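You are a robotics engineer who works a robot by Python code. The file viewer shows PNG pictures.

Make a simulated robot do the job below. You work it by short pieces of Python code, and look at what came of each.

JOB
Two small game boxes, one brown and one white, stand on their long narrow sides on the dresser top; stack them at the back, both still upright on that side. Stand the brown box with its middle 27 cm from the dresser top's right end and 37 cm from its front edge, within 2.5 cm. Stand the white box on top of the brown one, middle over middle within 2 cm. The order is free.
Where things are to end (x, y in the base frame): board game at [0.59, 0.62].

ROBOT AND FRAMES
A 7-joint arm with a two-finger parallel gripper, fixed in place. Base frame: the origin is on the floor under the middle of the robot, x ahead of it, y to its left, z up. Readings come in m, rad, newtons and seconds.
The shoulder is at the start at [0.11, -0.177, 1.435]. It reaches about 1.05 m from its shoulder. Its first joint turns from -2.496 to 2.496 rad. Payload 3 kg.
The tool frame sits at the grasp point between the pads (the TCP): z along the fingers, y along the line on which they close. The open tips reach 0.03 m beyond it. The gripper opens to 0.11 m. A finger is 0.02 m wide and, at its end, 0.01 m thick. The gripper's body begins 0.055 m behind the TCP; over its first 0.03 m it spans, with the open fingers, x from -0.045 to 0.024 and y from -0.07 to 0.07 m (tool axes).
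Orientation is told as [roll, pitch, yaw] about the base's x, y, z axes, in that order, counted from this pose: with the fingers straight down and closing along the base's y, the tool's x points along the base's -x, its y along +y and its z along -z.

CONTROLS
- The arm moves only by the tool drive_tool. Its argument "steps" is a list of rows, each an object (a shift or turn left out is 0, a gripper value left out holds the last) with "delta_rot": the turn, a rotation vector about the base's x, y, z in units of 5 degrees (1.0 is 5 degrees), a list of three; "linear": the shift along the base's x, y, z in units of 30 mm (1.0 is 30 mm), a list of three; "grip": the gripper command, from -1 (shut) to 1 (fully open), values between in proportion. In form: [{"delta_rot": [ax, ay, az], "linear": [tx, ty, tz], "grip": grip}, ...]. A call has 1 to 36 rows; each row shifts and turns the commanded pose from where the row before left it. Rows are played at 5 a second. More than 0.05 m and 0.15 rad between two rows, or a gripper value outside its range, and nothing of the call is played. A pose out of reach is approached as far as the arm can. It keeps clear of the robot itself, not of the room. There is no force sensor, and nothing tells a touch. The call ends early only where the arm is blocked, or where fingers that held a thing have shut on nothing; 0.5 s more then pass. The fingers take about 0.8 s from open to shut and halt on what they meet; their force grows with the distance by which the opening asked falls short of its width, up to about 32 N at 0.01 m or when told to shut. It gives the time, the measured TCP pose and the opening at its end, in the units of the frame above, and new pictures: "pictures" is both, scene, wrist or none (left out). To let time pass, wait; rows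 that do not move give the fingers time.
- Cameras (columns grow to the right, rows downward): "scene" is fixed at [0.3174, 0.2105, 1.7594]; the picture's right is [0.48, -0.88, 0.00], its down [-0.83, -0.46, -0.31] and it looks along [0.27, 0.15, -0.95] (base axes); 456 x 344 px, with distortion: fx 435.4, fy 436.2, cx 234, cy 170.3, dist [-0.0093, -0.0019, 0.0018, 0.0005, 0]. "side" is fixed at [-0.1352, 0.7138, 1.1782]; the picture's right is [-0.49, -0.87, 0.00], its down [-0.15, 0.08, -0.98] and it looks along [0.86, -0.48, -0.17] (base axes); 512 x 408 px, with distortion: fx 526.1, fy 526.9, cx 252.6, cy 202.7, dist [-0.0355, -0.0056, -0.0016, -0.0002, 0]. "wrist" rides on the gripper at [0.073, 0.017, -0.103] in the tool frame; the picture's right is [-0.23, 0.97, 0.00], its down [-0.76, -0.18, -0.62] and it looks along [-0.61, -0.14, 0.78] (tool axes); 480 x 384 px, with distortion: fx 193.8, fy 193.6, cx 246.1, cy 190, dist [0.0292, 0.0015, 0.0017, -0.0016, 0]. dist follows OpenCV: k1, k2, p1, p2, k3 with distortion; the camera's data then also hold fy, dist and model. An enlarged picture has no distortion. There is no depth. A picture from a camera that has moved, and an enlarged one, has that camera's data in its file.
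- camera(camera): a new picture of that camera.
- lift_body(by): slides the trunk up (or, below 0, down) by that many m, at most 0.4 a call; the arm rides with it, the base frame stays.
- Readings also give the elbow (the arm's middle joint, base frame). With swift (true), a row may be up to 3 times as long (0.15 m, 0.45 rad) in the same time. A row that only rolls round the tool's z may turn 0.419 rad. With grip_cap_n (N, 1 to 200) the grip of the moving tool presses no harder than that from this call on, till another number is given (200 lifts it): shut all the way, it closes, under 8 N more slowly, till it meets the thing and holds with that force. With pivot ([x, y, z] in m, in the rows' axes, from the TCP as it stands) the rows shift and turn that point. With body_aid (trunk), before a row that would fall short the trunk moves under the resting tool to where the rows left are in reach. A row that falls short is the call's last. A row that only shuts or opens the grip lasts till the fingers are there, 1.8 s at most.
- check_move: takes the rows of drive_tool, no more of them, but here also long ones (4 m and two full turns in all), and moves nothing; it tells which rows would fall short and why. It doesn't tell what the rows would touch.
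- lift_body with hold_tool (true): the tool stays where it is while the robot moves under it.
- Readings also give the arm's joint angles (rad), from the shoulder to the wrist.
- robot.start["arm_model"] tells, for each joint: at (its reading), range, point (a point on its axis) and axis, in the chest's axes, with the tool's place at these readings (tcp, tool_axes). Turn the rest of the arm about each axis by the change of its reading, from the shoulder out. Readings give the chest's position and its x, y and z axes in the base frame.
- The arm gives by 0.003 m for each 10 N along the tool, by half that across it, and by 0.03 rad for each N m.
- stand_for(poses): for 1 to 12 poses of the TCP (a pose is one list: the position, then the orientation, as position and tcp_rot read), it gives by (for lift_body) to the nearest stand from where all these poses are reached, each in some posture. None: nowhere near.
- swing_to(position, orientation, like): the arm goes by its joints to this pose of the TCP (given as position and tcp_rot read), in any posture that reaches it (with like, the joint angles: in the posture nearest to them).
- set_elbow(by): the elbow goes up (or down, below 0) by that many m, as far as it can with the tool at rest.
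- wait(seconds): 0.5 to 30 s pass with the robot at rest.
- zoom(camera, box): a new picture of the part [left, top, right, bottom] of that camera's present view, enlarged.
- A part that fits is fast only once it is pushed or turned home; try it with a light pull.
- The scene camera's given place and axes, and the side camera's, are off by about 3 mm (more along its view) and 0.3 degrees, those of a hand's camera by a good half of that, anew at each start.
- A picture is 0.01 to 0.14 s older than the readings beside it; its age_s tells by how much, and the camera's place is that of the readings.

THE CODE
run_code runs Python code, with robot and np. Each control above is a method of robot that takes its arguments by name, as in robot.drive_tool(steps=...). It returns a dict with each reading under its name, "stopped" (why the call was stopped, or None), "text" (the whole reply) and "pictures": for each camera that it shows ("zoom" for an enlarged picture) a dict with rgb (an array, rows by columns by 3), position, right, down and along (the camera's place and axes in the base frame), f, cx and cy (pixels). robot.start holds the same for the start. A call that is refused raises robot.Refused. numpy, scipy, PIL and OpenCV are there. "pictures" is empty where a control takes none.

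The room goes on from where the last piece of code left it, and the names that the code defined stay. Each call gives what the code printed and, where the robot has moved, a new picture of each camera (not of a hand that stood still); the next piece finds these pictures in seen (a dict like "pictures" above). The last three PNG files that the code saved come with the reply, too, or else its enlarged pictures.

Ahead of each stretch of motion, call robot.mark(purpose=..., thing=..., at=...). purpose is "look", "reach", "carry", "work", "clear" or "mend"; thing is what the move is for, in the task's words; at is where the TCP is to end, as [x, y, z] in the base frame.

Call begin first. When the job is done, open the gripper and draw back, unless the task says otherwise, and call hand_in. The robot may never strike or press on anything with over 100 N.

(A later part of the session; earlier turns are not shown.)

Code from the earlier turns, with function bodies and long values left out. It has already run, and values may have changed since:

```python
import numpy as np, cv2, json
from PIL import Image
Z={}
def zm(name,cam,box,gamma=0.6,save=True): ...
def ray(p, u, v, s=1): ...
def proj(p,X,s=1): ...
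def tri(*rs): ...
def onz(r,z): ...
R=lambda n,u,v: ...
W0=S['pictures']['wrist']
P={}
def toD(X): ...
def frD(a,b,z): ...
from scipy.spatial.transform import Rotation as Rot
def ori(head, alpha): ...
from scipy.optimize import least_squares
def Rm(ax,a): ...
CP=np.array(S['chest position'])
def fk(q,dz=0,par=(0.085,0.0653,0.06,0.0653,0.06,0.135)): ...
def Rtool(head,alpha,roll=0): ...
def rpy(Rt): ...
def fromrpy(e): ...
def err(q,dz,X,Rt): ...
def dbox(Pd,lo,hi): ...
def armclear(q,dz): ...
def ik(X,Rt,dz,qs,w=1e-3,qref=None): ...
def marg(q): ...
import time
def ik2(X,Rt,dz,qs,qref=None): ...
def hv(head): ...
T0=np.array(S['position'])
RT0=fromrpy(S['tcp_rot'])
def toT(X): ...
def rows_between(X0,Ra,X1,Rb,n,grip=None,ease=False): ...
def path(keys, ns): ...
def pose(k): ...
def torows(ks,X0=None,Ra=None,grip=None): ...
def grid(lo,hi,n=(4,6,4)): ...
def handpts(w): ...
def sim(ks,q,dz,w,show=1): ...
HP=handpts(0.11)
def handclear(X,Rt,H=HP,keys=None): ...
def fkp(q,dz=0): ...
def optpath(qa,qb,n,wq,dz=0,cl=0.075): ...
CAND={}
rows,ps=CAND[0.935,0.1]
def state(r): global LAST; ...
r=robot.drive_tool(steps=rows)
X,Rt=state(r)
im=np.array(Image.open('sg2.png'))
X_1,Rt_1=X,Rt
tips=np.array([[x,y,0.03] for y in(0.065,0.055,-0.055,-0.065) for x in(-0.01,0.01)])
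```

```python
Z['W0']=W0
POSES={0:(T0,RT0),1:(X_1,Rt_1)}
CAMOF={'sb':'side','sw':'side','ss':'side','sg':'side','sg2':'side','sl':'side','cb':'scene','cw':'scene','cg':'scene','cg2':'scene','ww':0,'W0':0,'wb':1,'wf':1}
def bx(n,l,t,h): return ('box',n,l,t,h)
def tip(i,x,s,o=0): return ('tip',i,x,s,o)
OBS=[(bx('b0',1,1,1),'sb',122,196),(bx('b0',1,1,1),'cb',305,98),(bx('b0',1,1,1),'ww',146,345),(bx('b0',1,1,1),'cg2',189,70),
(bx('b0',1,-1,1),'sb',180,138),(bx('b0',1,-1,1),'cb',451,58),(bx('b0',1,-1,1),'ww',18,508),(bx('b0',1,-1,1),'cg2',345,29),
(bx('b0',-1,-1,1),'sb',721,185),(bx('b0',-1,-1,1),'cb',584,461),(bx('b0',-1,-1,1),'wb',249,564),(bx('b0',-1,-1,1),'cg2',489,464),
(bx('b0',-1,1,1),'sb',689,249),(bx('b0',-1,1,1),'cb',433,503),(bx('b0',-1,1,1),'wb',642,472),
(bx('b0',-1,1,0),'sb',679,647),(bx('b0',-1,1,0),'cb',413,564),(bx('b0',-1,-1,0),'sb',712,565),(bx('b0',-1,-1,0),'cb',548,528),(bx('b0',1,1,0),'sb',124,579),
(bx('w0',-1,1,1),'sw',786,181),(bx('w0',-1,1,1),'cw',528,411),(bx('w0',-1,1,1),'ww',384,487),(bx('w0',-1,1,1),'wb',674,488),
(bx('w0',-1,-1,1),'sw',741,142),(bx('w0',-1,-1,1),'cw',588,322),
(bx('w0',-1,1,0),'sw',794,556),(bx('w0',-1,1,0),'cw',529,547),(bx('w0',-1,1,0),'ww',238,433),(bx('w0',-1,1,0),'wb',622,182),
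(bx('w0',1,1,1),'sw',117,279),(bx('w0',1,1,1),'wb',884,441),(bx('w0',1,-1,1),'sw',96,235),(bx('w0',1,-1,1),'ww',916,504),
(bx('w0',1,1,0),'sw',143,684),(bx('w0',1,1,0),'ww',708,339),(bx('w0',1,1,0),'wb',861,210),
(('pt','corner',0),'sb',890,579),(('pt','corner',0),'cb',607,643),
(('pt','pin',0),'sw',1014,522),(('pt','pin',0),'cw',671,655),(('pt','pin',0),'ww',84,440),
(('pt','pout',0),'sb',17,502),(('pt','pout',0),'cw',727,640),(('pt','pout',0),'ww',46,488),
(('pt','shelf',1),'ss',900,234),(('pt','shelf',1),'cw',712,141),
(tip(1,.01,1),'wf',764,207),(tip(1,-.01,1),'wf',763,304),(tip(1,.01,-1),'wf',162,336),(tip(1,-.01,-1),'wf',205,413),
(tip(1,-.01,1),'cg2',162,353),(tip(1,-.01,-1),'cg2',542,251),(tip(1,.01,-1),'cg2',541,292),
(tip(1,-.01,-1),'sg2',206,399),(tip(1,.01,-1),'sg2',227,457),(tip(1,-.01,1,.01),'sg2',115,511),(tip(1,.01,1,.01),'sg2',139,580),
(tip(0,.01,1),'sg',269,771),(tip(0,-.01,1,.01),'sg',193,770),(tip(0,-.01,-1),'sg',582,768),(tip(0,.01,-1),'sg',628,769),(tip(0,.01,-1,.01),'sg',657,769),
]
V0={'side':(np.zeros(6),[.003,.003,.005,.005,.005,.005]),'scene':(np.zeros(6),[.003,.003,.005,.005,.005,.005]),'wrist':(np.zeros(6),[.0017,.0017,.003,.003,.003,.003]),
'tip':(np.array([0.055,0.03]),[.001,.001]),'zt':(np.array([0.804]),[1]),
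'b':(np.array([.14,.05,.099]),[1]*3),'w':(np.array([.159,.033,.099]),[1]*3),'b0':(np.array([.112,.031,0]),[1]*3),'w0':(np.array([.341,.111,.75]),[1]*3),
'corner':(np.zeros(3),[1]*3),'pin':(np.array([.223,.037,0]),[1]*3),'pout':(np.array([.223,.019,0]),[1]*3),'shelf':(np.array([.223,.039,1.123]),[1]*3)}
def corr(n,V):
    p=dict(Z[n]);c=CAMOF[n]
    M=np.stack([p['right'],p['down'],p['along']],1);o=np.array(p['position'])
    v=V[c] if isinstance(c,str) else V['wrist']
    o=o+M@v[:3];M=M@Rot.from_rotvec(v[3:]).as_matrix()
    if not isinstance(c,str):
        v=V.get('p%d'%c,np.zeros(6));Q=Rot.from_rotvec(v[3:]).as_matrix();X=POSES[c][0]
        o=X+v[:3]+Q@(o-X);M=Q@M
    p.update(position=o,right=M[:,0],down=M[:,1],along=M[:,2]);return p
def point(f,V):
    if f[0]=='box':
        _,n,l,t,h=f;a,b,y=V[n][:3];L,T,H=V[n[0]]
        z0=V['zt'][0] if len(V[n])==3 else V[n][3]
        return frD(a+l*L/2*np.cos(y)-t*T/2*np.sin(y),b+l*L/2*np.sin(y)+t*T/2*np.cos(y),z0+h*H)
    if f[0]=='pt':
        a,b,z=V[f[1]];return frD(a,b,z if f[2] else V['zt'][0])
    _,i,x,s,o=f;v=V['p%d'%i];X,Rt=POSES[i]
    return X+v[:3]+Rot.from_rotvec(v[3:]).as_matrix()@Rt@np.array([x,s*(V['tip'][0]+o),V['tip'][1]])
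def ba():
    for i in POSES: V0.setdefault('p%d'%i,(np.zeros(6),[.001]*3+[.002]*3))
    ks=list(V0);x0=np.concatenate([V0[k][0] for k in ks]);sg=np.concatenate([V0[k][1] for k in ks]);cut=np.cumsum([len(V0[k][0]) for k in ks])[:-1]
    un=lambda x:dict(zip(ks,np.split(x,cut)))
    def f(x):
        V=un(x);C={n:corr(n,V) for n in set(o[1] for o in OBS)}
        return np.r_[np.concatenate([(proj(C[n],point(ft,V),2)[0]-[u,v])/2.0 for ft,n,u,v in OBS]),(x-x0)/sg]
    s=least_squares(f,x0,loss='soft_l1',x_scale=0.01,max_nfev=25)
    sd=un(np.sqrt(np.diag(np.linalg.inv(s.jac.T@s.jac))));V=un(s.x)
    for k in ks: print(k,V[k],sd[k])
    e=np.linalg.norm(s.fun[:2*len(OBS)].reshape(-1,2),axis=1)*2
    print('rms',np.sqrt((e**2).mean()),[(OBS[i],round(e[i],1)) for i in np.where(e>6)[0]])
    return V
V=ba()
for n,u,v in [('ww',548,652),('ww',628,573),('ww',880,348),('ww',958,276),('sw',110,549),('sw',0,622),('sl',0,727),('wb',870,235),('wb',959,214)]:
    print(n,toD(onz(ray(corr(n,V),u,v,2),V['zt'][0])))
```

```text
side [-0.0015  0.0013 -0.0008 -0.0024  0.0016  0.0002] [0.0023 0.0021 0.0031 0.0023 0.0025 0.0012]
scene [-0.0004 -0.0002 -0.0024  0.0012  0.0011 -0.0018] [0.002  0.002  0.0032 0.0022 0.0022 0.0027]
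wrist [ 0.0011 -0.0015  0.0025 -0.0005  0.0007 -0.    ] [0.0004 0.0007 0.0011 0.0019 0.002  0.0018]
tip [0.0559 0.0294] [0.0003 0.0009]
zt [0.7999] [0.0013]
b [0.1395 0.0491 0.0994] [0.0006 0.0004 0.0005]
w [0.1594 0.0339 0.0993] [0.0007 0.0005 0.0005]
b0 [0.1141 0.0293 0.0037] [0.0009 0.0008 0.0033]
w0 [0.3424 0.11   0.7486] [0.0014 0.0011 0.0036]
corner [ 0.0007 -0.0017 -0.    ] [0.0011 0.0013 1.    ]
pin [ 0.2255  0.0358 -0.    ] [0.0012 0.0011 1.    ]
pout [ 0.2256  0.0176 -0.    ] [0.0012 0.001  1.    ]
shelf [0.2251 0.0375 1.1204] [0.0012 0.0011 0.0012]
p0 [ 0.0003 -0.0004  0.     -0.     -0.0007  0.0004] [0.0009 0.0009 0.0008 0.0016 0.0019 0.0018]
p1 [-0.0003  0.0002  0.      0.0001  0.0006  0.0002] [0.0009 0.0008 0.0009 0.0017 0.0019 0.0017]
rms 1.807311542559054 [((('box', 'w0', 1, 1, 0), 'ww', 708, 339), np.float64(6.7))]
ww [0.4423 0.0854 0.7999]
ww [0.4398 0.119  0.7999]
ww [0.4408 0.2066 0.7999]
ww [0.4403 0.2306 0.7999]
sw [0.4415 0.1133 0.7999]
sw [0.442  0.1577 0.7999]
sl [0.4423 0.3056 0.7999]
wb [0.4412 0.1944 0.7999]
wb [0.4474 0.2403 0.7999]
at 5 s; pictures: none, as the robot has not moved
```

```python
BOX={'top':([0.001,-0.002,0],[0.45,1.0,0.800]),'shelf':([0.225,0.02,1.120],[0.45,1.0,1.141]),'side':([0.225,0.0176,0.8],[0.45,0.036,1.9]),'back':([0.441,0.02,0.8],[0.46,1.0,1.9])}
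robot.mark(purpose='reach',thing='brown game box',at=[float(x) for x in frD(0.078,0.029,0.878)])
r=robot.lift_body(by=-0.28,hold_tool=True)
X,Rt=state(r)
```

```text
stopped None D [0.0616 0.0336 0.9362] head 44.67 alpha 19.98 roll 0.14 w 0.1102
t: 9.6
position: [0.5364, 0.2381, 0.9362]
tcp_rot: [0.007, -1.222, 0.773]
gripper_width: 0.1102
joint angles: [-0.824, 0.192, -0.361, 0.632, -0.6, -0.562, -0.565]
elbow: [0.2325, 0.1024, 0.8562]
trunk travel left (down, up): [-0.461, 0.429]
chest position: [0.0012, -0.0007, 1.0698]
chest axes: [[1.0, 0.0, -0.001], [0.0, 1.0, 0.0002], [0.001, -0.0002, 1.0]]
model [0.0612 0.0329 0.9379] {'top': 0.155, 'shelf': 0.281, 'side': 0.251, 'back': 0.467}
at 10 s; pictures: scene, wrist, side
```

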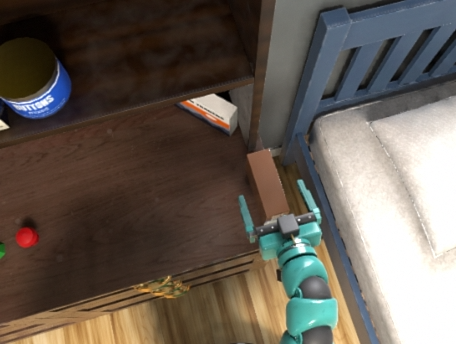

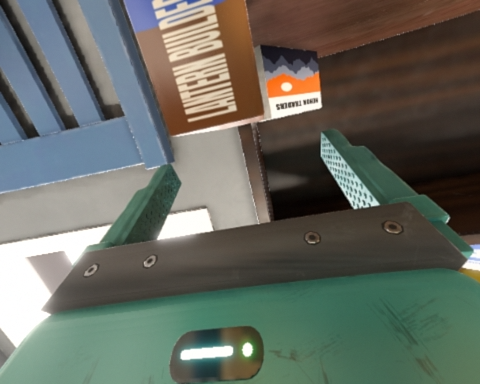

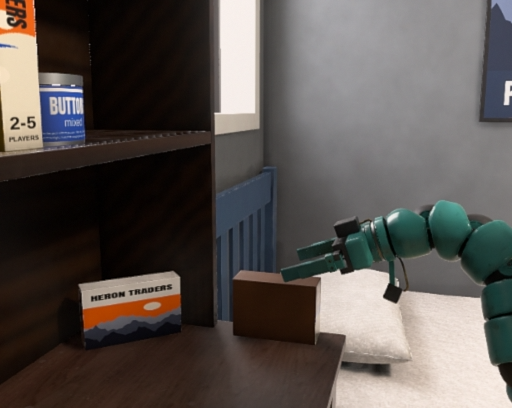

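```python
def cur():
    X=np.array(LAST['position']);Rt=fromrpy(LAST['tcp_rot']);z=Rt[:,2];y=Rt[:,1]
    return X,Rt,(*toD(X),np.degrees(np.arctan2(-y[0],y[1])),np.degrees(np.arcsin(-z[2])))
X,Rt,kc=cur()
for aa in [0.324,0.33,0.336]:
    ks=path([kc,(0.078,0.029,0.878,44.7,20),(0.08,0.04,0.902,44.7,20),(0.15,0.22,0.902,44.7,20),(0.26,0.268,0.895,44.7,20),(aa,0.268,0.888,44.7,20),(aa,0.268,0.877,44.7,20)],[4,2,6,4,3,2])
    print(aa,robot.check_move(steps=torows(ks,X,Rt))['text'])
q=sim(ks,np.array(LAST['joint angles']),-0.28,0.05,2)
```

```text
0.324 every row is in reach
0.33 every row is in reach
0.336 every row is in reach
[ 0.062  0.034  0.936 44.667 19.984] [-0.82  0.19 -0.36  0.63 -0.6  -0.56 -0.57] 0.0 [0.154, 0.281, 0.25, 0.466] [0.105, 0.227, 0.132, 0.348]
[ 0.072  0.03   0.891 44.69  19.995] [-0.76  0.15 -0.39  0.61 -0.52 -0.51 -0.58] 0.0 [0.108, 0.294, 0.24, 0.456] [0.064, 0.253, 0.122, 0.337]
[ 0.078  0.029  0.878 44.7   20.   ] [-0.74  0.15 -0.4   0.6  -0.5  -0.49 -0.57] 0.0 [0.094, 0.297, 0.234, 0.45] [0.051, 0.258, 0.116, 0.331]
[ 0.08   0.04   0.902 44.7   20.   ] [-0.78  0.17 -0.39  0.6  -0.55 -0.51 -0.55] 0.0 [0.116, 0.282, 0.232, 0.448] [0.067, 0.24, 0.113, 0.329]
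[ 0.092  0.087  0.902 44.7   20.   ] [-0.86  0.18 -0.38  0.58 -0.63 -0.48 -0.46] 0.0 [0.112, 0.271, 0.225, 0.436] [0.06, 0.231, 0.102, 0.317]
[ 0.118  0.162  0.902 44.7   20.   ] [-0.93  0.2  -0.39  0.52 -0.76 -0.43 -0.27] 0.0 [0.109, 0.251, 0.226, 0.41] [0.052, 0.213, 0.119, 0.292]
[ 0.15   0.22   0.902 44.7   20.   ] [-0.93  0.24 -0.37  0.45 -0.83 -0.4  -0.05] 0.0 [0.108, 0.225, 0.233, 0.378] [0.045, 0.192, 0.155, 0.259]
[ 0.2    0.252  0.9   44.7   20.   ] [-0.88  0.29 -0.33  0.36 -0.81 -0.37  0.17] 0.0 [0.106, 0.191, 0.224, 0.328] [0.043, 0.171, 0.17, 0.209]
[ 0.26   0.268  0.895 44.7   20.   ] [-0.85  0.36 -0.27  0.25 -0.74 -0.33  0.41] 0.0 [0.096, 0.161, 0.209, 0.268] [0.038, 0.155, 0.175, 0.149]
[ 0.322  0.268  0.891 44.7   20.   ] [-0.93  0.45 -0.15  0.11 -0.69 -0.24  0.65] 0.0 [0.097, 0.137, 0.193, 0.206] [0.034, 0.152, 0.175, 0.087]
[ 0.336  0.268  0.883 44.7   20.   ] [-1.01  0.49 -0.08  0.05 -0.72 -0.2   0.75] 0.0 [0.09, 0.138, 0.192, 0.192] [0.027, 0.159, 0.175, 0.073]
[ 0.336  0.268  0.877 44.7   20.   ] [-1.02  0.49 -0.07  0.05 -0.73 -0.19  0.77] 0.0 [0.083, 0.144, 0.192, 0.192] [0.02, 0.166, 0.175, 0.073]
at 10 s; pictures: scene, wrist, side
```

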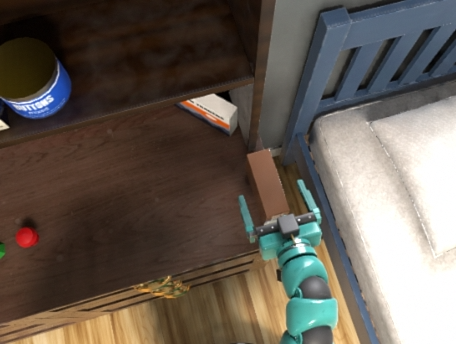

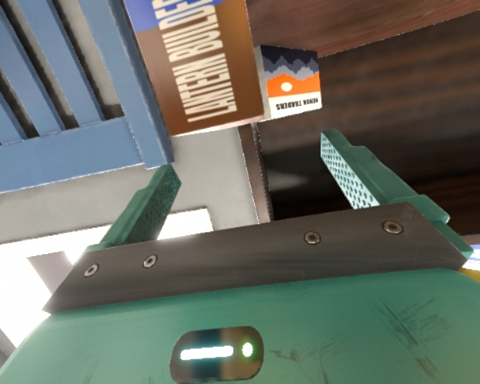

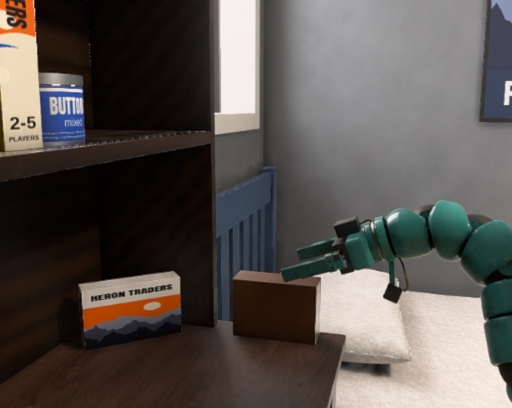

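```python
G=lambda w: float(2*w/0.11-1)
ks=path([kc,(0.078,0.029,0.878,44.7,20)],[4])
r=robot.drive_tool(steps=torows(ks,X,Rt,grip=G(0.08)))
X,Rt=state(r)
d=toD(X)-np.array([0.078,0.029,0.878]);print(d)
if abs(d[1])<0.003 and not r['stopped']:
    r=robot.drive_tool(steps=[{'grip':-1}],grip_cap_n=22)
    X,Rt=state(r)
```

```text
stopped None D [0.0788 0.0297 0.8781] head 44.43 alpha 19.93 roll 0.18 w 0.0801
t: 10.9
position: [0.5514, 0.2474, 0.8781]
tcp_rot: [0.009, -1.223, 0.767]
gripper_width: 0.0801
joint angles: [-0.735, 0.147, -0.407, 0.599, -0.511, -0.489, -0.581]
elbow: [0.2256, 0.085, 0.82]
joints allow a turn about the tool's z of: [3.84, -3.84]
trunk travel left (down, up): [-0.461, 0.429]
chest position: [0.0012, -0.0007, 1.0698]
chest axes: [[1.0, 0.0, -0.0009], [0.0, 1.0, 0.0002], [0.0009, -0.0002, 1.0]]
model [0.0788 0.0286 0.8812] {'top': 0.096, 'shelf': 0.295, 'side': 0.233, 'back': 0.449}
[0.0008 0.0007 0.0001]
stopped None D [0.0784 0.0276 0.8778] head 44.54 alpha 20.1 roll -0.12 w 0.0498
t: 13.7
position: [0.5526, 0.2456, 0.8778]
tcp_rot: [-0.006, -1.22, 0.783]
gripper_width: 0.0498
joint angles: [-0.737, 0.147, -0.403, 0.599, -0.51, -0.49, -0.583]
elbow: [0.2295, 0.0866, 0.8176]
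joints allow a turn about the tool's z of: [3.84, -3.84]
trunk travel left (down, up): [-0.461, 0.429]
chest position: [0.0013, -0.0007, 1.0698]
chest axes: [[1.0, 0.0, -0.001], [0.0, 1.0, 0.0002], [0.001, -0.0002, 1.0]]
model [0.0787 0.0288 0.8807] {'top': 0.096, 'shelf': 0.295, 'side': 0.233, 'back': 0.449}
at 14 s; pictures: scene, wrist, side
```

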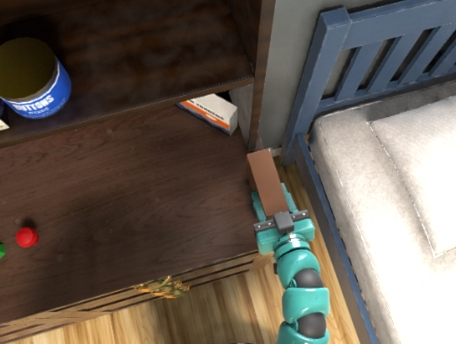

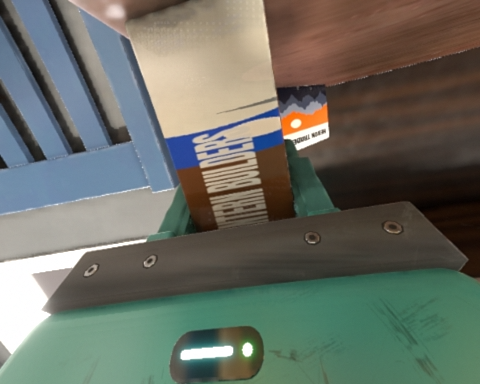

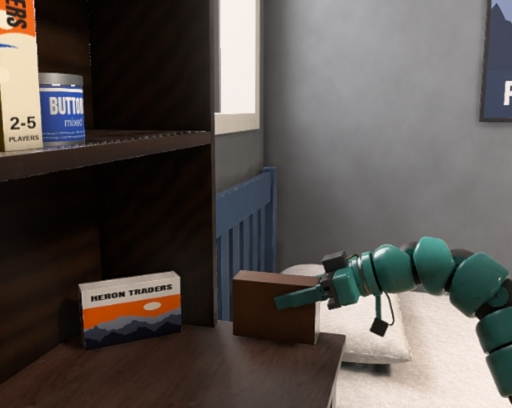

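```python
WG=seen['wrist']
X,Rt,kc=cur()
kc=(0.0786,0.0287,0.878,44.5,20.0)
robot.mark(purpose='carry',thing='brown game box',at=[float(x) for x in frD(0.3255,0.268,0.878)])
ks=path([kc,(0.079,0.036,0.899,44.5,20),(0.15,0.22,0.904,44.5,20),(0.26,0.268,0.897,44.5,20),(0.312,0.268,0.891,44.5,20),(0.322,0.268,0.888,44.5,20)],[2,7,4,3,2])
r=robot.drive_tool(steps=torows(ks))
X,Rt=state(r)
zm('sp','side',[0,250,197,408],gamma=0.7)
```

```text
stopped None D [0.3193 0.2666 0.8887] head 44.44 alpha 20.21 roll -0.2 w 0.0498
t: 18.2
position: [0.5569, 0.585, 0.8887]
tcp_rot: [-0.01, -1.218, 0.785]
gripper_width: 0.0498
joint angles: [-0.869, 0.454, -0.194, 0.106, -0.738, -0.244, 0.682]
elbow: [0.3133, 0.2367, 0.9362]
joints allow a turn about the tool's z of: [2.443, -4.887]
trunk travel left (down, up): [-0.461, 0.429]
chest position: [0.0009, 0.0004, 1.0696]
chest axes: [[1.0, 0.0, -0.0014], [0.0, 1.0, -0.0009], [0.0014, 0.0009, 1.0]]
model [0.3182 0.2698 0.8879] {'top': 0.095, 'shelf': 0.141, 'side': 0.196, 'back': 0.209}
sp (410, 512, 3) {'position': array([-0.1352,  0.7138,  1.1782]), 'right': array([-0.4857, -0.8741,  0.    ]), 'down': array([-0.1525,  0.0847, -0.9847]), 'along': array([ 0.8607, -0.4782, -0.1745]), 'f': 1334.9, 'cx': 652.1, 'cy': -120.1, 'age_s': 0.037}
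at 18 s; pictures: scene, wrist, side, sp.png
```

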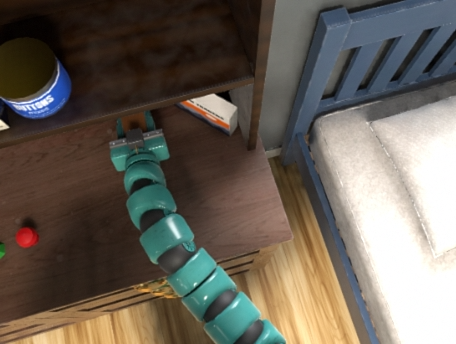

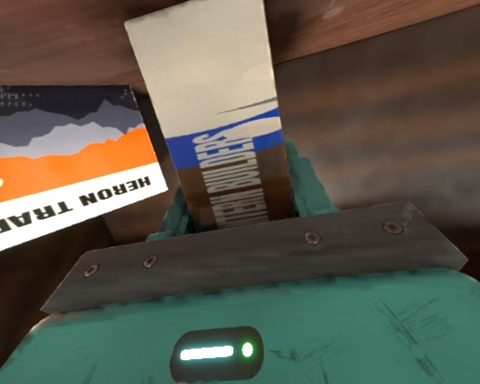

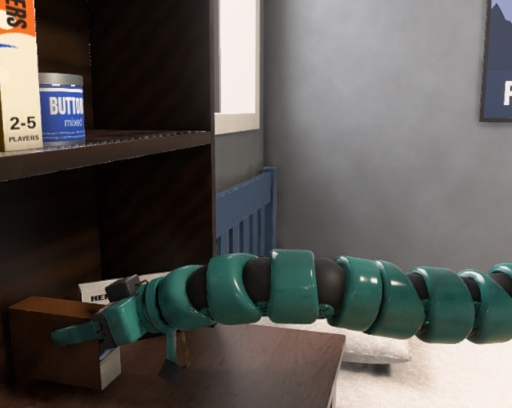

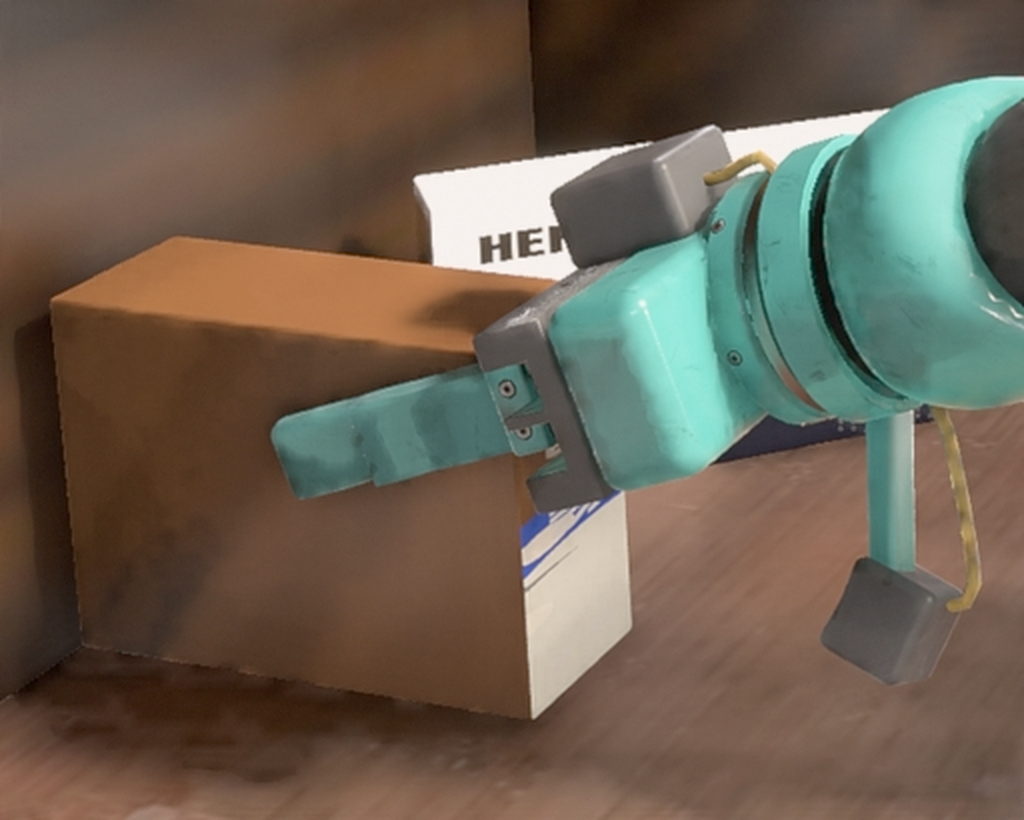

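```python
CAMOF['sp']='side'
def fitbox(kind,obs,x0,free_z=True):
    def f(x):
        VV=dict(V);VV[kind+'x']=x
        return np.concatenate([proj(corr(n,V),point(('box',kind+'x',*c),VV),s)[0]-[u,v] for c,n,u,v,s in obs])
    s=least_squares(f,x0,x_scale=0.01);print(s.x,s.fun.round(1));return s.x
fitbox('b',[((1,1,1),'sp',50,299,2),((1,-1,1),'sp',176,235,2),((1,1,0),'sp',81,646,2),((-1,1,0),'sp',533,721,2),((-1,-1,0),'sp',634,628,2)],[0.356,0.268,0,0.81])
print(toD(onz(ray(corr('sp',V),0,700,2),0.8)))
```

```text
[0.3552 0.2698 0.0058 0.8124] [ 0.4 -1.  -0.4  0.4 -0.2 -0.6  1.5 -0.3 -1.5  1.6]
[0.442  0.3067 0.8   ]
at 18 s; pictures: none, as the robot has not moved
```

```python
k0=(0.3195,0.269,0.889,44.5,20.2)
ks=path([k0,(0.325,0.268,0.882,44.5,20.05),(0.3255,0.268,0.8772,44.5,20.0)],[2,2])
r=robot.drive_tool(steps=torows(ks))
X,Rt=state(r)
zm('sp2','side',[0,250,197,408],gamma=0.7);CAMOF['sp2']='side'
```

```text
stopped None D [0.3247 0.2658 0.8771] head 44.6 alpha 19.93 roll -0.16 w 0.0498
t: 19.4
position: [0.5613, 0.5882, 0.8771]
tcp_rot: [-0.008, -1.223, 0.786]
gripper_width: 0.0498
joint angles: [-0.911, 0.461, -0.159, 0.087, -0.754, -0.223, 0.731]
elbow: [0.3151, 0.236, 0.9343]
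joints allow a turn about the tool's z of: [2.443, -4.712]
trunk travel left (down, up): [-0.461, 0.429]
chest position: [0.0008, 0.0004, 1.0697]
chest axes: [[1.0, 0.0, -0.0013], [0.0, 1.0, -0.0008], [0.0013, 0.0008, 1.0]]
model [0.3252 0.2679 0.8789] {'top': 0.084, 'shelf': 0.147, 'side': 0.193, 'back': 0.203}
sp2 (410, 512, 3) {'position': array([-0.1352,  0.7138,  1.1782]), 'right': array([-0.4857, -0.8741,  0.    ]), 'down': array([-0.1525,  0.0847, -0.9847]), 'along': array([ 0.8607, -0.4782, -0.1745]), 'f': 1334.9, 'cx': 652.1, 'cy': -120.1, 'age_s': 0.1}
at 19 s; pictures: scene, wrist, side, sp2.png
```

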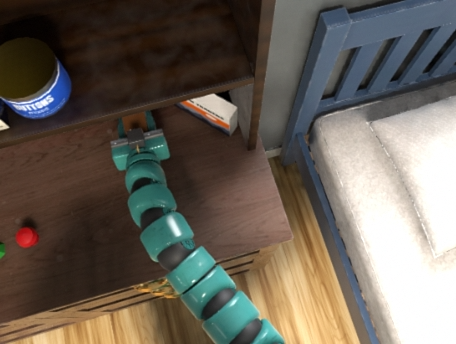

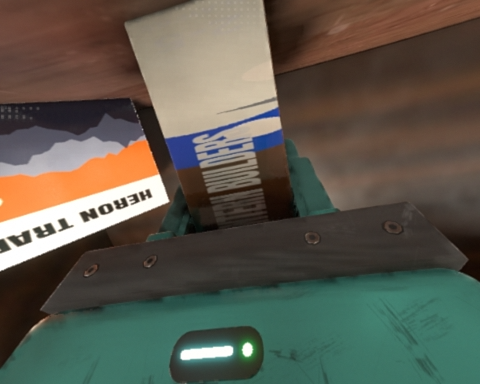

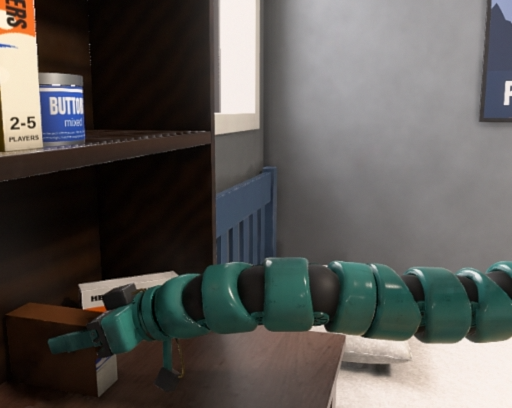

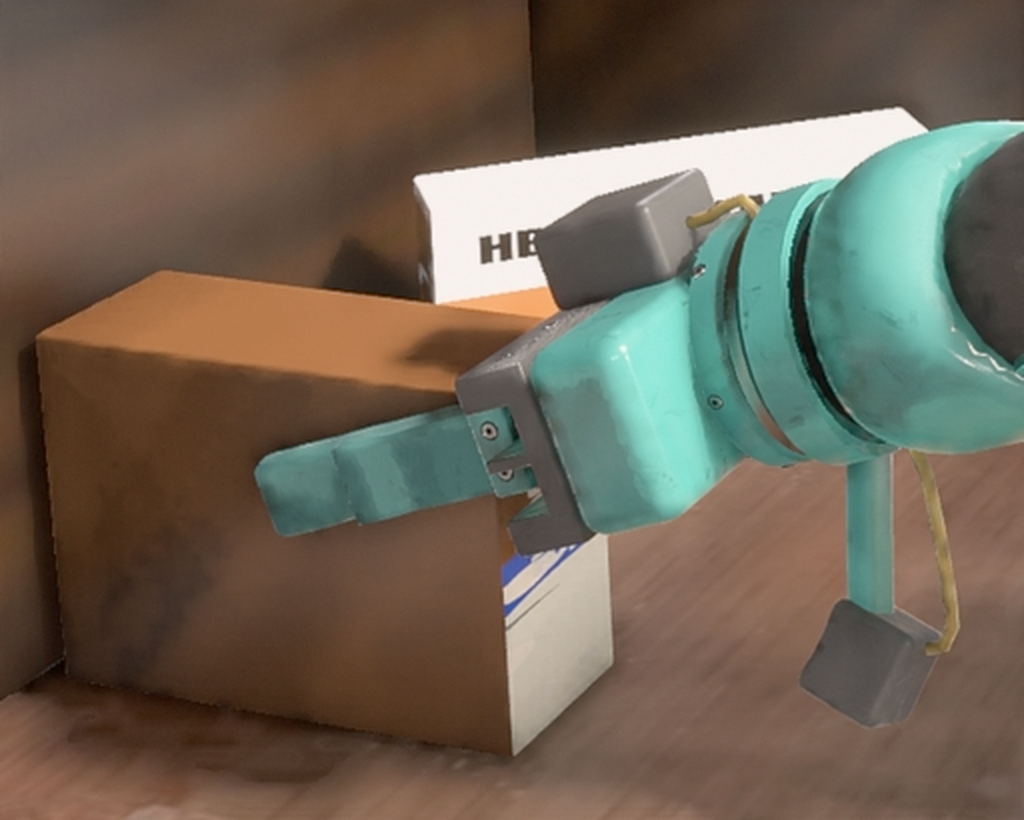

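```python
fitbox('b',[((1,1,1),'sp2',35,335,2),((1,-1,1),'sp2',161,269,2),((1,1,0),'sp2',66,679,2),((-1,1,0),'sp2',513,758,2),((-1,-1,0),'sp2',614,662,2)],[0.356,0.268,0,0.81])
def cr(a,b): return np.array([a[1]*b[2]-a[2]*b[1],a[2]*b[0]-a[0]*b[2],a[0]*b[1]-a[1]*b[0]])
def boxbox(pa,Ra,ha,pb,Rb,hb,mg=0.001):
    # contacts (point, normal from b to a, distance)
    d=pa-pb
    E=np.cross(Ra.T[:,None,:],Rb.T[None,:,:]).reshape(9,3);nn=np.linalg.norm(E,axis=1);E=E/np.maximum(nn,1e-9)[:,None]
    ax=np.vstack([Ra.T,Rb.T,E])
    sep=np.abs(ax@d)-np.abs(ax@Ra)@ha-np.abs(ax@Rb)@hb
    s2=sep.copy();s2[6:]-=1e-4;s2[6:][nn<1e-3]=-9
    i=int(np.argmax(s2))
    if sep[i]>mg: return []
    n=ax[i]*np.sign(ax[i]@d)
    if i>=6:
        ia,ib=divmod(i-6,3)
        sa=-np.sign(n@Ra);sa[ia]=0;sb=np.sign(n@Rb);sb[ib]=0
        A0=pa+Ra@(sa*ha);B0=pb+Rb@(sb*hb);u=Ra[:,ia];v=Rb[:,ib];w=B0-A0;c=u@v
        t=(w@u-c*(w@v))/(1-c*c)
        return [(A0+t*u,n,sep[i])]
    if i<3: pr,Rr,hr,pi,Ri,hi,k,nr=pa,Ra,ha,pb,Rb,hb,i,-n
    else: pr,Rr,hr,pi,Ri,hi,k,nr=pb,Rb,hb,pa,Ra,ha,i-3,n
    dd=nr@Ri;j=int(np.argmax(np.abs(dd)));c=pi-np.sign(dd[j])*hi[j]*Ri[:,j]
    j1,j2=(j+1)%3,(j+2)%3
    poly=[c+s*hi[j1]*Ri[:,j1]+t*hi[j2]*Ri[:,j2] for s,t in((1,1),(1,-1),(-1,-1),(-1,1))]
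    for kk in((k+1)%3,(k+2)%3):
        for s in(1,-1):
            ds=[s*((p-pr)@Rr[:,kk])-hr[kk] for p in poly];new=[]
            for a in range(len(poly)):
                b=(a+1)%len(poly)
                if ds[a]<=0:new.append(poly[a])
                if ds[a]*ds[b]<0:new.append(poly[a]+(poly[b]-poly[a])*ds[a]/(ds[a]-ds[b]))
            poly=new
    return [(p,n,(p-pr)@nr-hr[k]) for p in poly if (p-pr)@nr-hr[k]<mg]
HW=np.array([0.0797,0.017,0.0497]);CORN=np.array([[i,j,k] for i in(1,-1) for j in(1,-1) for k in(1,-1)])*HW
def simturn(handfun,T,mu_t,mu_p,m=0.2,cap=22,dt=0.005,log=False):
    p=np.array([0.3424,0.110,0.8497]);Rb=Rm('z',0.7486);v=np.zeros(7)
    Ib=m/3*np.array([HW[1]**2+HW[2]**2,HW[0]**2+HW[2]**2,HW[0]**2+HW[1]**2])
    hw=handfun(0)[2]/2;mt=0;warm={};mf=0
    for st in range(int(T/dt)):
        X,Rt,wc=handfun(st*dt);X2,Rt2,_=handfun(st*dt+dt)
        vh=(X2-X)/dt;Om=(Rt2@Rt.T-np.eye(3))/dt
        Mi=np.zeros((7,7));Mi[:3,:3]=np.eye(3)/m;Mi[3:6,3:6]=Rb@np.diag(1/Ib)@Rb.T;Mi[6,6]=1/8.
        F=np.clip(3200*(wc-2*hw)-400*v[6],-cap,cap)
        v[2]-=9.81*dt;v[6]+=2*F*dt*Mi[6,6]
        cs=[]
        for i,c in enumerate(CORN@Rb.T+p):
            if c[2]<0.801: cs.append((('t',i),c,np.array([0,0,1.]),c[2]-0.8,mu_t,0))
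        for s in(1,-1):
            for i,(c,n,d) in enumerate(boxbox(p,Rb,HW,X+Rt@np.array([0,s*(hw+0.005),-0.01]),Rt,np.array([0.01,0.005,0.04]))): cs.append(((s,i),c,n,d,mu_p,s))
        J=[];bb=[];lam=[]
        for key,c,n,d,mu,s in cs:
            t1=cr(n,np.array([1.,0.1,0.3]));t1/=np.linalg.norm(t1);t2=cr(n,t1)
            vo=vh+Om@(c-X) if s else np.zeros(3)
            for e,b0 in((n,d/dt if d>0 else 0.2*d/dt),(t1,0),(t2,0)):
                J.append(np.r_[e,cr(c-p,e),-s*(e@Rt[:,1])]);bb.append(b0-e@vo)
            lam+=list(warm.get(key,(0,0,0)))
        if cs:
            J=np.array(J);Am=J@Mi@J.T+np.eye(len(J))*0.02;b=J@v+np.array(bb);lam=np.array(lam,float)
            for it in range(12):
                for i,cc in enumerate(cs):
                    k=3*i
                    lam[k]=max(0,lam[k]-(Am[k]@lam+b[k])/Am[k,k])
                    t=lam[k+1:k+3]-(Am[k+1:k+3]@lam+b[k+1:k+3])/max(Am[k+1,k+1],Am[k+2,k+2])
                    nt=(t[0]*t[0]+t[1]*t[1])**.5;mx=cc[4]*lam[k]
                    lam[k+1:k+3]=t if nt<=mx else t*mx/nt
            v+=Mi@J.T@lam;warm={cc[0]:tuple(lam[3*i:3*i+3]) for i,cc in enumerate(cs)}
        p=p+v[:3]*dt;Rb=cv2.Rodrigues(v[3:6]*dt)[0]@Rb;hw+=v[6]*dt
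        tilt=np.degrees(np.arccos(min(1,Rb[2,2])));mt=max(mt,tilt)
        if log and st%30==0: print(round(st*dt,2),p,round(np.degrees(np.arctan2(Rb[1,0],Rb[0,0])),1),round(tilt,1),round(2*hw,4),round(F,1))
    return p.round(3),'yaw',round(np.degrees(np.arctan2(Rb[1,0],Rb[0,0])),1),'tilt',round(tilt,1),'max',round(mt,1),'w',round(2*hw,4)
def mkhand(sc,psi,al,ztcp,w0=0.105,Tc=1.4,shift=(0,0)):
    a=np.radians(al);ps=np.radians(psi);dz=0.8993-ztcp
    x0=-dz/np.tan(a)-0.01/np.sin(a);x1=0.03*np.cos(a)+0.01*np.sin(a)
    c=np.array([0.3424+sc*0.7326,0.110+sc*0.6806])-(x0+x1)/2*np.array([np.cos(ps),np.sin(ps)])
    X=np.r_[c,ztcp];Rt=Rtool(psi,al)
    phi=0.7486-ps;need=0.034/np.cos(phi)+(x1-x0)*np.tan(phi)
    return (lambda t:(X+np.r_[shift,0]*min(1,t/Tc),Rt,need+0.004+(0.022-need-0.004)*min(1,t/Tc))),X,round(need,3)
t0=time.time()
for cfg in [(0.008,8,35,0.897),(0.008,8,45,0.895),(0.04,22,45,0.89)]:
    h,Xh,need=mkhand(*cfg);print(cfg,Xh,need)
    for mt,mp in[(0.4,0.8),(0.7,1.2)]:
        print('   ',mt,mp,*simturn(h,1.7,mt,mp))
print(time.time()-t0)
```

```text
[0.3617 0.2696 0.0004 0.8013] [-0.1 -0.8  0.2  0.8 -0.5 -0.5  0.8 -1.3 -0.5  1.9]
(0.008, 8, 35, 0.897) [0.3435 0.1148 0.897 ] 0.077
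    0.4 0.8 [0.345 0.115 0.85 ] yaw 8.0 tilt 0.0 max 0.1 w 0.034
    0.7 1.2 [0.343 0.111 0.85 ] yaw 37.7 tilt 0.0 max 0.2 w 0.0682
(0.008, 8, 45, 0.895) [0.3434 0.1148 0.895 ] 0.074
    0.4 0.8 [0.335 0.114 0.85 ] yaw 8.0 tilt 0.0 max 0.1 w 0.034
    0.7 1.2 [0.342 0.111 0.85 ] yaw 34.6 tilt 0.1 max 0.4 w 0.0613
(0.04, 22, 45, 0.89) [0.3695 0.1363 0.89  ] 0.056
    0.4 0.8 [0.329 0.12  0.85 ] yaw 22.0 tilt 0.0 max 0.1 w 0.034
    0.7 1.2 [0.332 0.121 0.85 ] yaw 22.0 tilt 0.1 max 0.6 w 0.034
2.2752022743225098
at 19 s; pictures: none, as the robot has not moved
```

```python
def handpts(w):
    ps=[grid([-0.027,-0.057,-0.102],[0.027,0.057,-0.075],(5,12,4)),grid([-0.024,-0.057,-0.075],[0.024,0.057,-0.055],(5,12,3)),grid([-0.046,-0.02,-0.095],[-0.024,0.02,-0.06],(3,5,4))]
    for s in(1,-1):
        ps.append(grid([-0.01,s*w/2,0.0],[0.01,s*(w/2+0.011),0.03],(3,2,7)))
        ps.append(grid([-0.01,s*w/2,-0.068],[0.01,s*(w/2+0.016),0.003],(3,2,14)))
    c=np.array([0.073,0.017,-0.103]);r_=np.array([-0.23,0.97,0]);d_=np.array([-0.76,-0.18,-0.62]);l_=np.array([-0.61,-0.14,0.78])
    g=grid([-0.013,-0.013,-0.028],[0.013,0.013,0.0],(3,3,3));ps.append(c+g@np.stack([r_,d_,l_]))
    return np.concatenate(ps)
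RAD=np.array([.07,.07,.065,.06,.06,.06,.055,.055,.052,.05,.048,.046,.044,.042,.038])
qn=np.array(LAST['joint angles'])
for sc,psi in [(0.03,20),(0.04,24),(0.045,27),(0.05,29)]:
  for al,zz in [(35,0.896),(40,0.891),(45,0.887)]:
    h,Xh,need=mkhand(sc,psi,al,zz);w=need+0.018
    Xb=frD(*Xh);Rb=Rtool(44.5+psi,al)
    q,e=ik2(Xb,Rb,-0.28,qn)
    hov=Xb+np.array([0,0,0.8993+0.006+0.03*np.sin(np.radians(al))+0.01*np.cos(np.radians(al))-zz])
    q2,e2=ik2(hov,Rb,-0.28,qn)
    print(sc,psi,al,Xh,'w',round(w,3),'ik',round(e,4),q.round(2),armclear(q2,-0.28),handclear(Xb,Rb,handpts(w)))
    if e<0.003:
      for mt,mp in[(0.4,0.8),(0.7,1.2),(1.0,1.0),(0.5,1.6)]:
        print('      ',mt,mp,*simturn(h,1.7,mt,mp))
```

```text
0.03 20 35 [0.3605 0.129  0.896 ] w 0.077 ik 0.0135 [-0.82  0.57  0.01 -0.02  0.4  -0.24 -0.5 ] {'top': 0.167, 'shelf': 0.045, 'side': 0.006, 'back': 0.161} {'top': 0.071, 'shelf': 0.132, 'side': 0.006, 'back': 0.035}
0.03 20 40 [0.3625 0.1297 0.891 ] w 0.078 ik 0.0255 [-0.83  0.57  0.01 -0.02  0.33 -0.26 -0.43] {'top': 0.175, 'shelf': 0.035, 'side': 0.01, 'back': 0.165} {'top': 0.064, 'shelf': 0.133, 'side': 0.008, 'back': 0.034}
0.03 20 45 [0.3635 0.1301 0.887 ] w 0.078 ik 0.0375 [-0.83  0.58  0.01 -0.02  0.27 -0.29 -0.39] {'top': 0.182, 'shelf': 0.028, 'side': 0.015, 'back': 0.17} {'top': 0.059, 'shelf': 0.133, 'side': 0.009, 'back': 0.034}
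0.04 24 35 [0.368  0.1356 0.896 ] w 0.072 ik 0.0243 [-0.81  0.57  0.01 -0.02  0.48 -0.24 -0.61] {'top': 0.166, 'shelf': 0.047, 'side': 0.004, 'back': 0.162} {'top': 0.071, 'shelf': 0.132, 'side': 0.007, 'back': 0.026}
0.04 24 40 [0.3699 0.1364 0.891 ] w 0.073 ik 0.0358 [-0.82  0.57  0.01 -0.02  0.4  -0.27 -0.53] {'top': 0.173, 'shelf': 0.037, 'side': 0.009, 'back': 0.166} {'top': 0.064, 'shelf': 0.133, 'side': 0.01, 'back': 0.025}
0.04 24 45 [0.3709 0.1368 0.887 ] w 0.073 ik 0.0473 [-0.83  0.58  0.01 -0.02  0.33 -0.29 -0.48] {'top': 0.18, 'shelf': 0.03, 'side': 0.014, 'back': 0.17} {'top': 0.059, 'shelf': 0.133, 'side': 0.012, 'back': 0.025}
0.045 27 35 [0.3717 0.1388 0.896 ] w 0.068 ik 0.0312 [-0.81  0.57  0.01 -0.02  0.54 -0.25 -0.68] {'top': 0.165, 'shelf': 0.048, 'side': 0.001, 'back': 0.162} {'top': 0.071, 'shelf': 0.132, 'side': 0.007, 'back': 0.022}
0.045 27 40 [0.3736 0.1397 0.891 ] w 0.069 ik 0.0423 [-0.82  0.57  0.01 -0.02  0.45 -0.27 -0.61] {'top': 0.172, 'shelf': 0.039, 'side': 0.007, 'back': 0.166} {'top': 0.064, 'shelf': 0.133, 'side': 0.01, 'back': 0.021}
0.045 27 45 [0.3745 0.1402 0.887 ] w 0.069 ik 0.0534 [-0.82  0.58  0.01 -0.02  0.38 -0.29 -0.55] {'top': 0.179, 'shelf': 0.031, 'side': 0.012, 'back': 0.171} {'top': 0.059, 'shelf': 0.133, 'side': 0.012, 'back': 0.021}
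0.05 29 35 [0.3755 0.1421 0.896 ] w 0.066 ik 0.0371 [-0.81  0.57  0.01 -0.02  0.57 -0.25 -0.73] {'top': 0.164, 'shelf': 0.049, 'side': 0.001, 'back': 0.163} {'top': 0.071, 'shelf': 0.132, 'side': 0.008, 'back': 0.018}
0.05 29 40 [0.3773 0.1431 0.891 ] w 0.067 ik 0.0479 [-0.81  0.57  0.01 -0.02  0.48 -0.27 -0.65] {'top': 0.171, 'shelf': 0.04, 'side': 0.007, 'back': 0.167} {'top': 0.064, 'shelf': 0.133, 'side': 0.011, 'back': 0.016}
0.05 29 45 [0.3782 0.1436 0.887 ] w 0.067 ik 0.0587 [-0.82  0.57  0.01 -0.02  0.4  -0.29 -0.59] {'top': 0.178, 'shelf': 0.032, 'side': 0.012, 'back': 0.171} {'top': 0.059, 'shelf': 0.133, 'side': 0.014, 'back': 0.016}
at 19 s; pictures: none, as the robot has not moved
```

```python
def tipkey(a,b,z,psi,al,w):
    Rd=Rtool(psi,al);Xd=np.array([a,b,z])-Rd@np.array([-0.01,-w/2,0.03])
    return (*Xd,44.5+psi,al)
for b0 in [0.052,0.056]:
  for da,db in [(0.0,0.055),(0.004,0.05)]:
    a0=0.2955-(b0-0.0434)*0.929-0.002
    def h(t):
        s=min(1,t/1.4);k=tipkey(a0+da*s,b0+db*s,0.834,-10,35,0.085);return np.array(k[:3]),Rtool(-10,35),0.085
    print(b0,a0,da,db)
    for mt,mp in[(0.3,0.6),(0.4,0.8),(0.7,1.2),(1.0,1.0),(0.5,1.6)]:
        o=simturn(h,1.6,mt,mp);y=np.radians(o[2])
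        print('      ',mt,mp,*o,'far a',round(o[0][0]+0.0797*np.cos(y)+0.017*np.sin(y),3))
WO=0.085
BOX['brown']=([0.292,0.245,0.8],[0.4315,0.294,0.8994])
def dwhite(Pd,c=(0.3424,0.110,0.7486)):
    Q=(Pd-np.array([c[0],c[1],0.8497]))@Rm('z',c[2]);return dbox(Q,-HW,HW)
k0=(0.3255,0.268,0.8775,44.5,20.0)
ks=path([k0,(0.252,0.262,0.879,44,22),tipkey(0.262,0.16,0.862,-4,28,WO),tipkey(0.257,0.075,0.838,-9,34,WO),tipkey(0.268,0.055,0.834,-10,35,WO)],[4,3,4,3])
q=np.array(LAST['joint angles'])
for k in ks:
    Xk,Rk=pose(k);q,e=ik(Xk,Rk,-0.28,q);H=handpts(WO)
    print(k.round(3),q.round(2),round(e,4),list(armclear(q,-0.28).values()),list(handclear(Xk,Rk,H).values()),dwhite(toD(H@Rk.T+Xk)).min().round(3))
print(robot.check_move(steps=torows(ks))['text'])
```

```text
0.052 0.2855106 0.0 0.055
       0.3 0.6 [0.355 0.147 0.85 ] yaw 28.2 tilt 0.0 max 0.0 w 0.085 far a 0.433
       0.4 0.8 [0.355 0.147 0.85 ] yaw 28.3 tilt 0.0 max 0.0 w 0.085 far a 0.433
       0.7 1.2 [0.354 0.147 0.85 ] yaw 28.6 tilt 0.0 max 0.0 w 0.0851 far a 0.432
       1.0 1.0 [0.354 0.147 0.85 ] yaw 28.8 tilt 0.0 max 0.0 w 0.0852 far a 0.432
       0.5 1.6 [0.355 0.147 0.85 ] yaw 28.4 tilt 0.0 max 0.0 w 0.0851 far a 0.433
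0.052 0.2855106 0.004 0.05
       0.3 0.6 [0.357 0.145 0.85 ] yaw 30.7 tilt 0.0 max 0.0 w 0.085 far a 0.434
       0.4 0.8 [0.357 0.145 0.85 ] yaw 30.8 tilt 0.0 max 0.0 w 0.085 far a 0.434
       0.7 1.2 [0.357 0.145 0.85 ] yaw 31.1 tilt 0.0 max 0.0 w 0.0851 far a 0.434
       1.0 1.0 [0.356 0.145 0.85 ] yaw 31.2 tilt 0.0 max 0.0 w 0.0852 far a 0.433
       0.5 1.6 [0.357 0.145 0.85 ] yaw 30.9 tilt 0.0 max 0.0 w 0.0851 far a 0.434
0.056 0.2817946 0.0 0.055
       0.3 0.6 [0.354 0.145 0.85 ] yaw 27.5 tilt 0.0 max 0.0 w 0.085 far a 0.433
       0.4 0.8 [0.354 0.145 0.85 ] yaw 27.6 tilt 0.0 max 0.0 w 0.085 far a 0.433
       0.7 1.2 [0.354 0.145 0.85 ] yaw 27.9 tilt 0.0 max 0.0 w 0.0851 far a 0.432
       1.0 1.0 [0.354 0.146 0.85 ] yaw 28.1 tilt 0.0 max 0.0 w 0.0852 far a 0.432
       0.5 1.6 [0.354 0.145 0.85 ] yaw 27.7 tilt 0.0 max 0.0 w 0.0851 far a 0.432
0.056 0.2817946 0.004 0.05
       0.3 0.6 [0.356 0.143 0.85 ] yaw 29.9 tilt 0.0 max 0.0 w 0.085 far a 0.434
       0.4 0.8 [0.356 0.143 0.85 ] yaw 30.1 tilt 0.0 max 0.0 w 0.085 far a 0.433
       0.7 1.2 [0.356 0.144 0.85 ] yaw 30.3 tilt 0.0 max 0.0 w 0.0851 far a 0.433
       1.0 1.0 [0.356 0.144 0.85 ] yaw 30.4 tilt 0.0 max 0.0 w 0.0852 far a 0.433
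       0.5 1.6 [0.356 0.143 0.85 ] yaw 30.2 tilt 0.0 max 0.0 w 0.0851 far a 0.433
[ 0.326  0.268  0.878 44.5   20.   ] [-0.92  0.46 -0.16  0.08 -0.75 -0.22  0.74] 0.0 [0.086, 0.152, 0.195, 0.204, 0.058] [0.021, 0.167, 0.173, 0.084, 0.016] 0.05
[ 0.301  0.268  0.878 44.466 20.158] [-0.84  0.42 -0.23  0.15 -0.75 -0.27  0.61] 0.0 [0.087, 0.161, 0.199, 0.228, 0.082] [0.022, 0.166, 0.173, 0.108, 0.016] 0.066
[ 0.28   0.266  0.879 44.367 20.588] [-0.81  0.38 -0.27  0.2  -0.77 -0.3   0.52] 0.0 [0.088, 0.168, 0.203, 0.249, 0.102] [0.024, 0.166, 0.172, 0.129, 0.015] 0.079
[ 0.264  0.265  0.879 44.21  21.224] [-0.8   0.36 -0.29  0.23 -0.78 -0.32  0.45] 0.0 [0.09, 0.173, 0.207, 0.265, 0.119] [0.025, 0.167, 0.17, 0.145, 0.013] 0.089
[ 0.252  0.262  0.879 44.    22.   ] [-0.8   0.35 -0.31  0.25 -0.79 -0.33  0.41] 0.0 [0.092, 0.176, 0.209, 0.276, 0.13] [0.027, 0.169, 0.167, 0.157, 0.013] 0.095
[ 0.243  0.25   0.877 43.256 23.538] [-0.78  0.34 -0.33  0.27 -0.79 -0.35  0.36] 0.0 [0.093, 0.179, 0.203, 0.283, 0.137] [0.029, 0.17, 0.156, 0.165, 0.016] 0.093
[ 0.237  0.228  0.872 41.891 25.86 ] [-0.76  0.33 -0.34  0.29 -0.78 -0.37  0.31] 0.0 [0.093, 0.18, 0.188, 0.288, 0.142] [0.031, 0.173, 0.133, 0.171, 0.022] 0.081
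[ 0.234  0.205  0.867 40.5   28.   ] [-0.73  0.32 -0.34  0.3  -0.77 -0.39  0.27] 0.0 [0.093, 0.181, 0.17, 0.288, 0.145] [0.031, 0.175, 0.11, 0.172, 0.023] 0.067
[ 0.234  0.182  0.862 39.137 29.809] [-0.71  0.32 -0.34  0.31 -0.76 -0.41  0.25] 0.0 [0.091, 0.181, 0.153, 0.286, 0.147] [0.031, 0.178, 0.087, 0.171, 0.026] 0.051
[ 0.234  0.158  0.856 37.654 31.598] [-0.68  0.32 -0.34  0.31 -0.74 -0.42  0.24] 0.0 [0.088, 0.181, 0.134, 0.284, 0.151] [0.029, 0.181, 0.063, 0.17, 0.043] 0.034
[ 0.234  0.136  0.85  36.343 33.088] [-0.65  0.32 -0.34  0.31 -0.72 -0.43  0.22] 0.0 [0.086, 0.181, 0.118, 0.281, 0.157] [0.025, 0.185, 0.041, 0.17, 0.063] 0.02
[ 0.234  0.122  0.846 35.5   34.   ] [-0.64  0.32 -0.33  0.31 -0.71 -0.43  0.21] 0.0 [0.084, 0.181, 0.107, 0.28, 0.163] [0.021, 0.187, 0.027, 0.169, 0.078] 0.017
[ 0.235  0.112  0.845 35.013 34.495] [-0.62  0.32 -0.33  0.31 -0.7  -0.43  0.21] 0.0 [0.083, 0.179, 0.099, 0.277, 0.165] [0.02, 0.187, 0.017, 0.167, 0.086] 0.014
[ 0.24   0.105  0.844 34.645 34.858] [-0.61  0.32 -0.33  0.3  -0.69 -0.43  0.22] 0.0 [0.083, 0.176, 0.091, 0.272, 0.165] [0.018, 0.187, 0.01, 0.162, 0.09] 0.014
[ 0.246  0.102  0.843 34.5   35.   ] [-0.6   0.33 -0.32  0.29 -0.67 -0.43  0.24] 0.0 [0.082, 0.172, 0.085, 0.266, 0.162] [0.018, 0.187, 0.007, 0.156, 0.091] 0.012
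every row is in reach
at 19 s; pictures: scene, wrist, side
```

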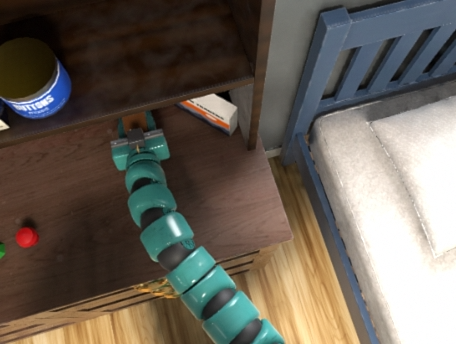

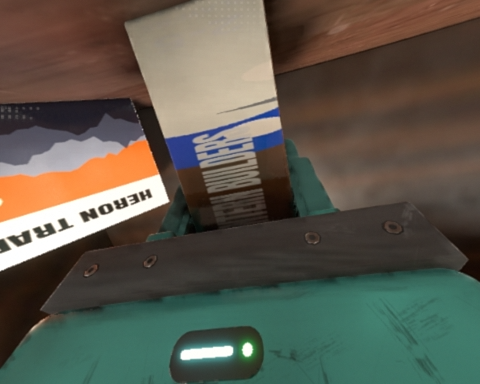

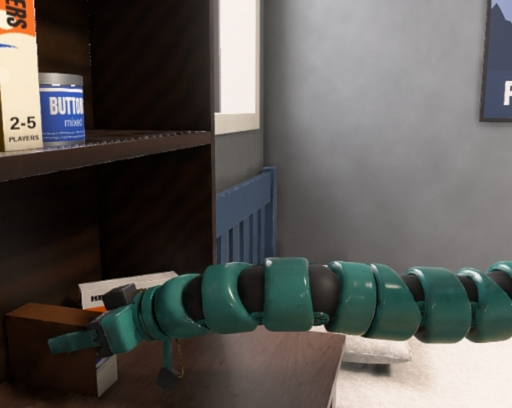

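```python
ks=path([k0,(0.252,0.263,0.879,44,22),tipkey(0.262,0.16,0.862,-4,28,WO),tipkey(0.257,0.077,0.839,-9,34,WO),tipkey(0.266,0.058,0.835,-10,35,WO)],[4,3,4,3])
rows=torows(ks,grip=G(WO))
robot.mark(purpose='clear',thing='brown game box',at=[float(x) for x in pose(ks[4])[0]])
r=robot.drive_tool(steps=[{'grip':G(WO)}]+rows[:4])
X,Rt=state(r)
assert not r['stopped']
robot.mark(purpose='reach',thing='white game box',at=[float(x) for x in pose(ks[-1])[0]])
r=robot.drive_tool(steps=rows[4:])
X,Rt=state(r);print(ks[-1]);KC=ks[-1]
zm('cn','scene',[160,70,290,168],gamma=0.7);CAMOF['cn']='scene'
```

```text
stopped None D [0.2531 0.2622 0.8793] head 44.15 alpha 21.7 roll -0.19 w 0.0848
t: 21.7
position: [0.5127, 0.5354, 0.8793]
tcp_rot: [-0.009, -1.192, 0.779]
gripper_width: 0.0848
joint angles: [-0.792, 0.346, -0.314, 0.253, -0.798, -0.33, 0.403]
elbow: [0.2664, 0.2067, 0.8787]
joints allow a turn about the tool's z of: [2.618, -4.189]
trunk travel left (down, up): [-0.461, 0.429]
chest position: [0.0006, 0.0002, 1.0696]
chest axes: [[1.0, -0.0001, -0.0011], [0.0001, 1.0, -0.0006], [0.0011, 0.0006, 1.0]]
model [0.2529 0.2604 0.8806] {'top': 0.092, 'shelf': 0.175, 'side': 0.208, 'back': 0.276, 'brown': 0.13}
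stopped None D [0.2445 0.1037 0.8437] head 34.71 alpha 34.59 roll -0.16 w 0.0848
t: 24.3
position: [0.6177, 0.4164, 0.8437]
tcp_rot: [-0.005, -0.967, 0.61]
gripper_width: 0.0848
joint angles: [-0.618, 0.326, -0.314, 0.3, -0.672, -0.429, 0.229]
elbow: [0.3267, 0.1612, 0.8745]
joints allow a turn about the tool's z of: [2.618, -3.491]
trunk travel left (down, up): [-0.461, 0.429]
chest position: [0.0009, -0.0001, 1.0696]
chest axes: [[1.0, 0.0, -0.0014], [0.0, 1.0, -0.0003], [0.0014, 0.0003, 1.0]]
model [0.2435 0.1047 0.8419] {'top': 0.081, 'shelf': 0.176, 'side': 0.088, 'back': 0.269, 'brown': 0.162}
[ 0.2435  0.1051  0.844  34.5    35.    ]
cn (347, 456, 3) {'position': array([0.3174, 0.2105, 1.7594]), 'right': array([ 0.4801, -0.8772,  0.    ]), 'down': array([-0.8339, -0.4564, -0.3103]), 'along': array([ 0.2722,  0.149 , -0.9506]), 'f': 1525.2, 'cx': 259.5, 'cy': 353.1, 'age_s': 0.039}
at 24 s; pictures: scene, wrist, side, cn.png
```

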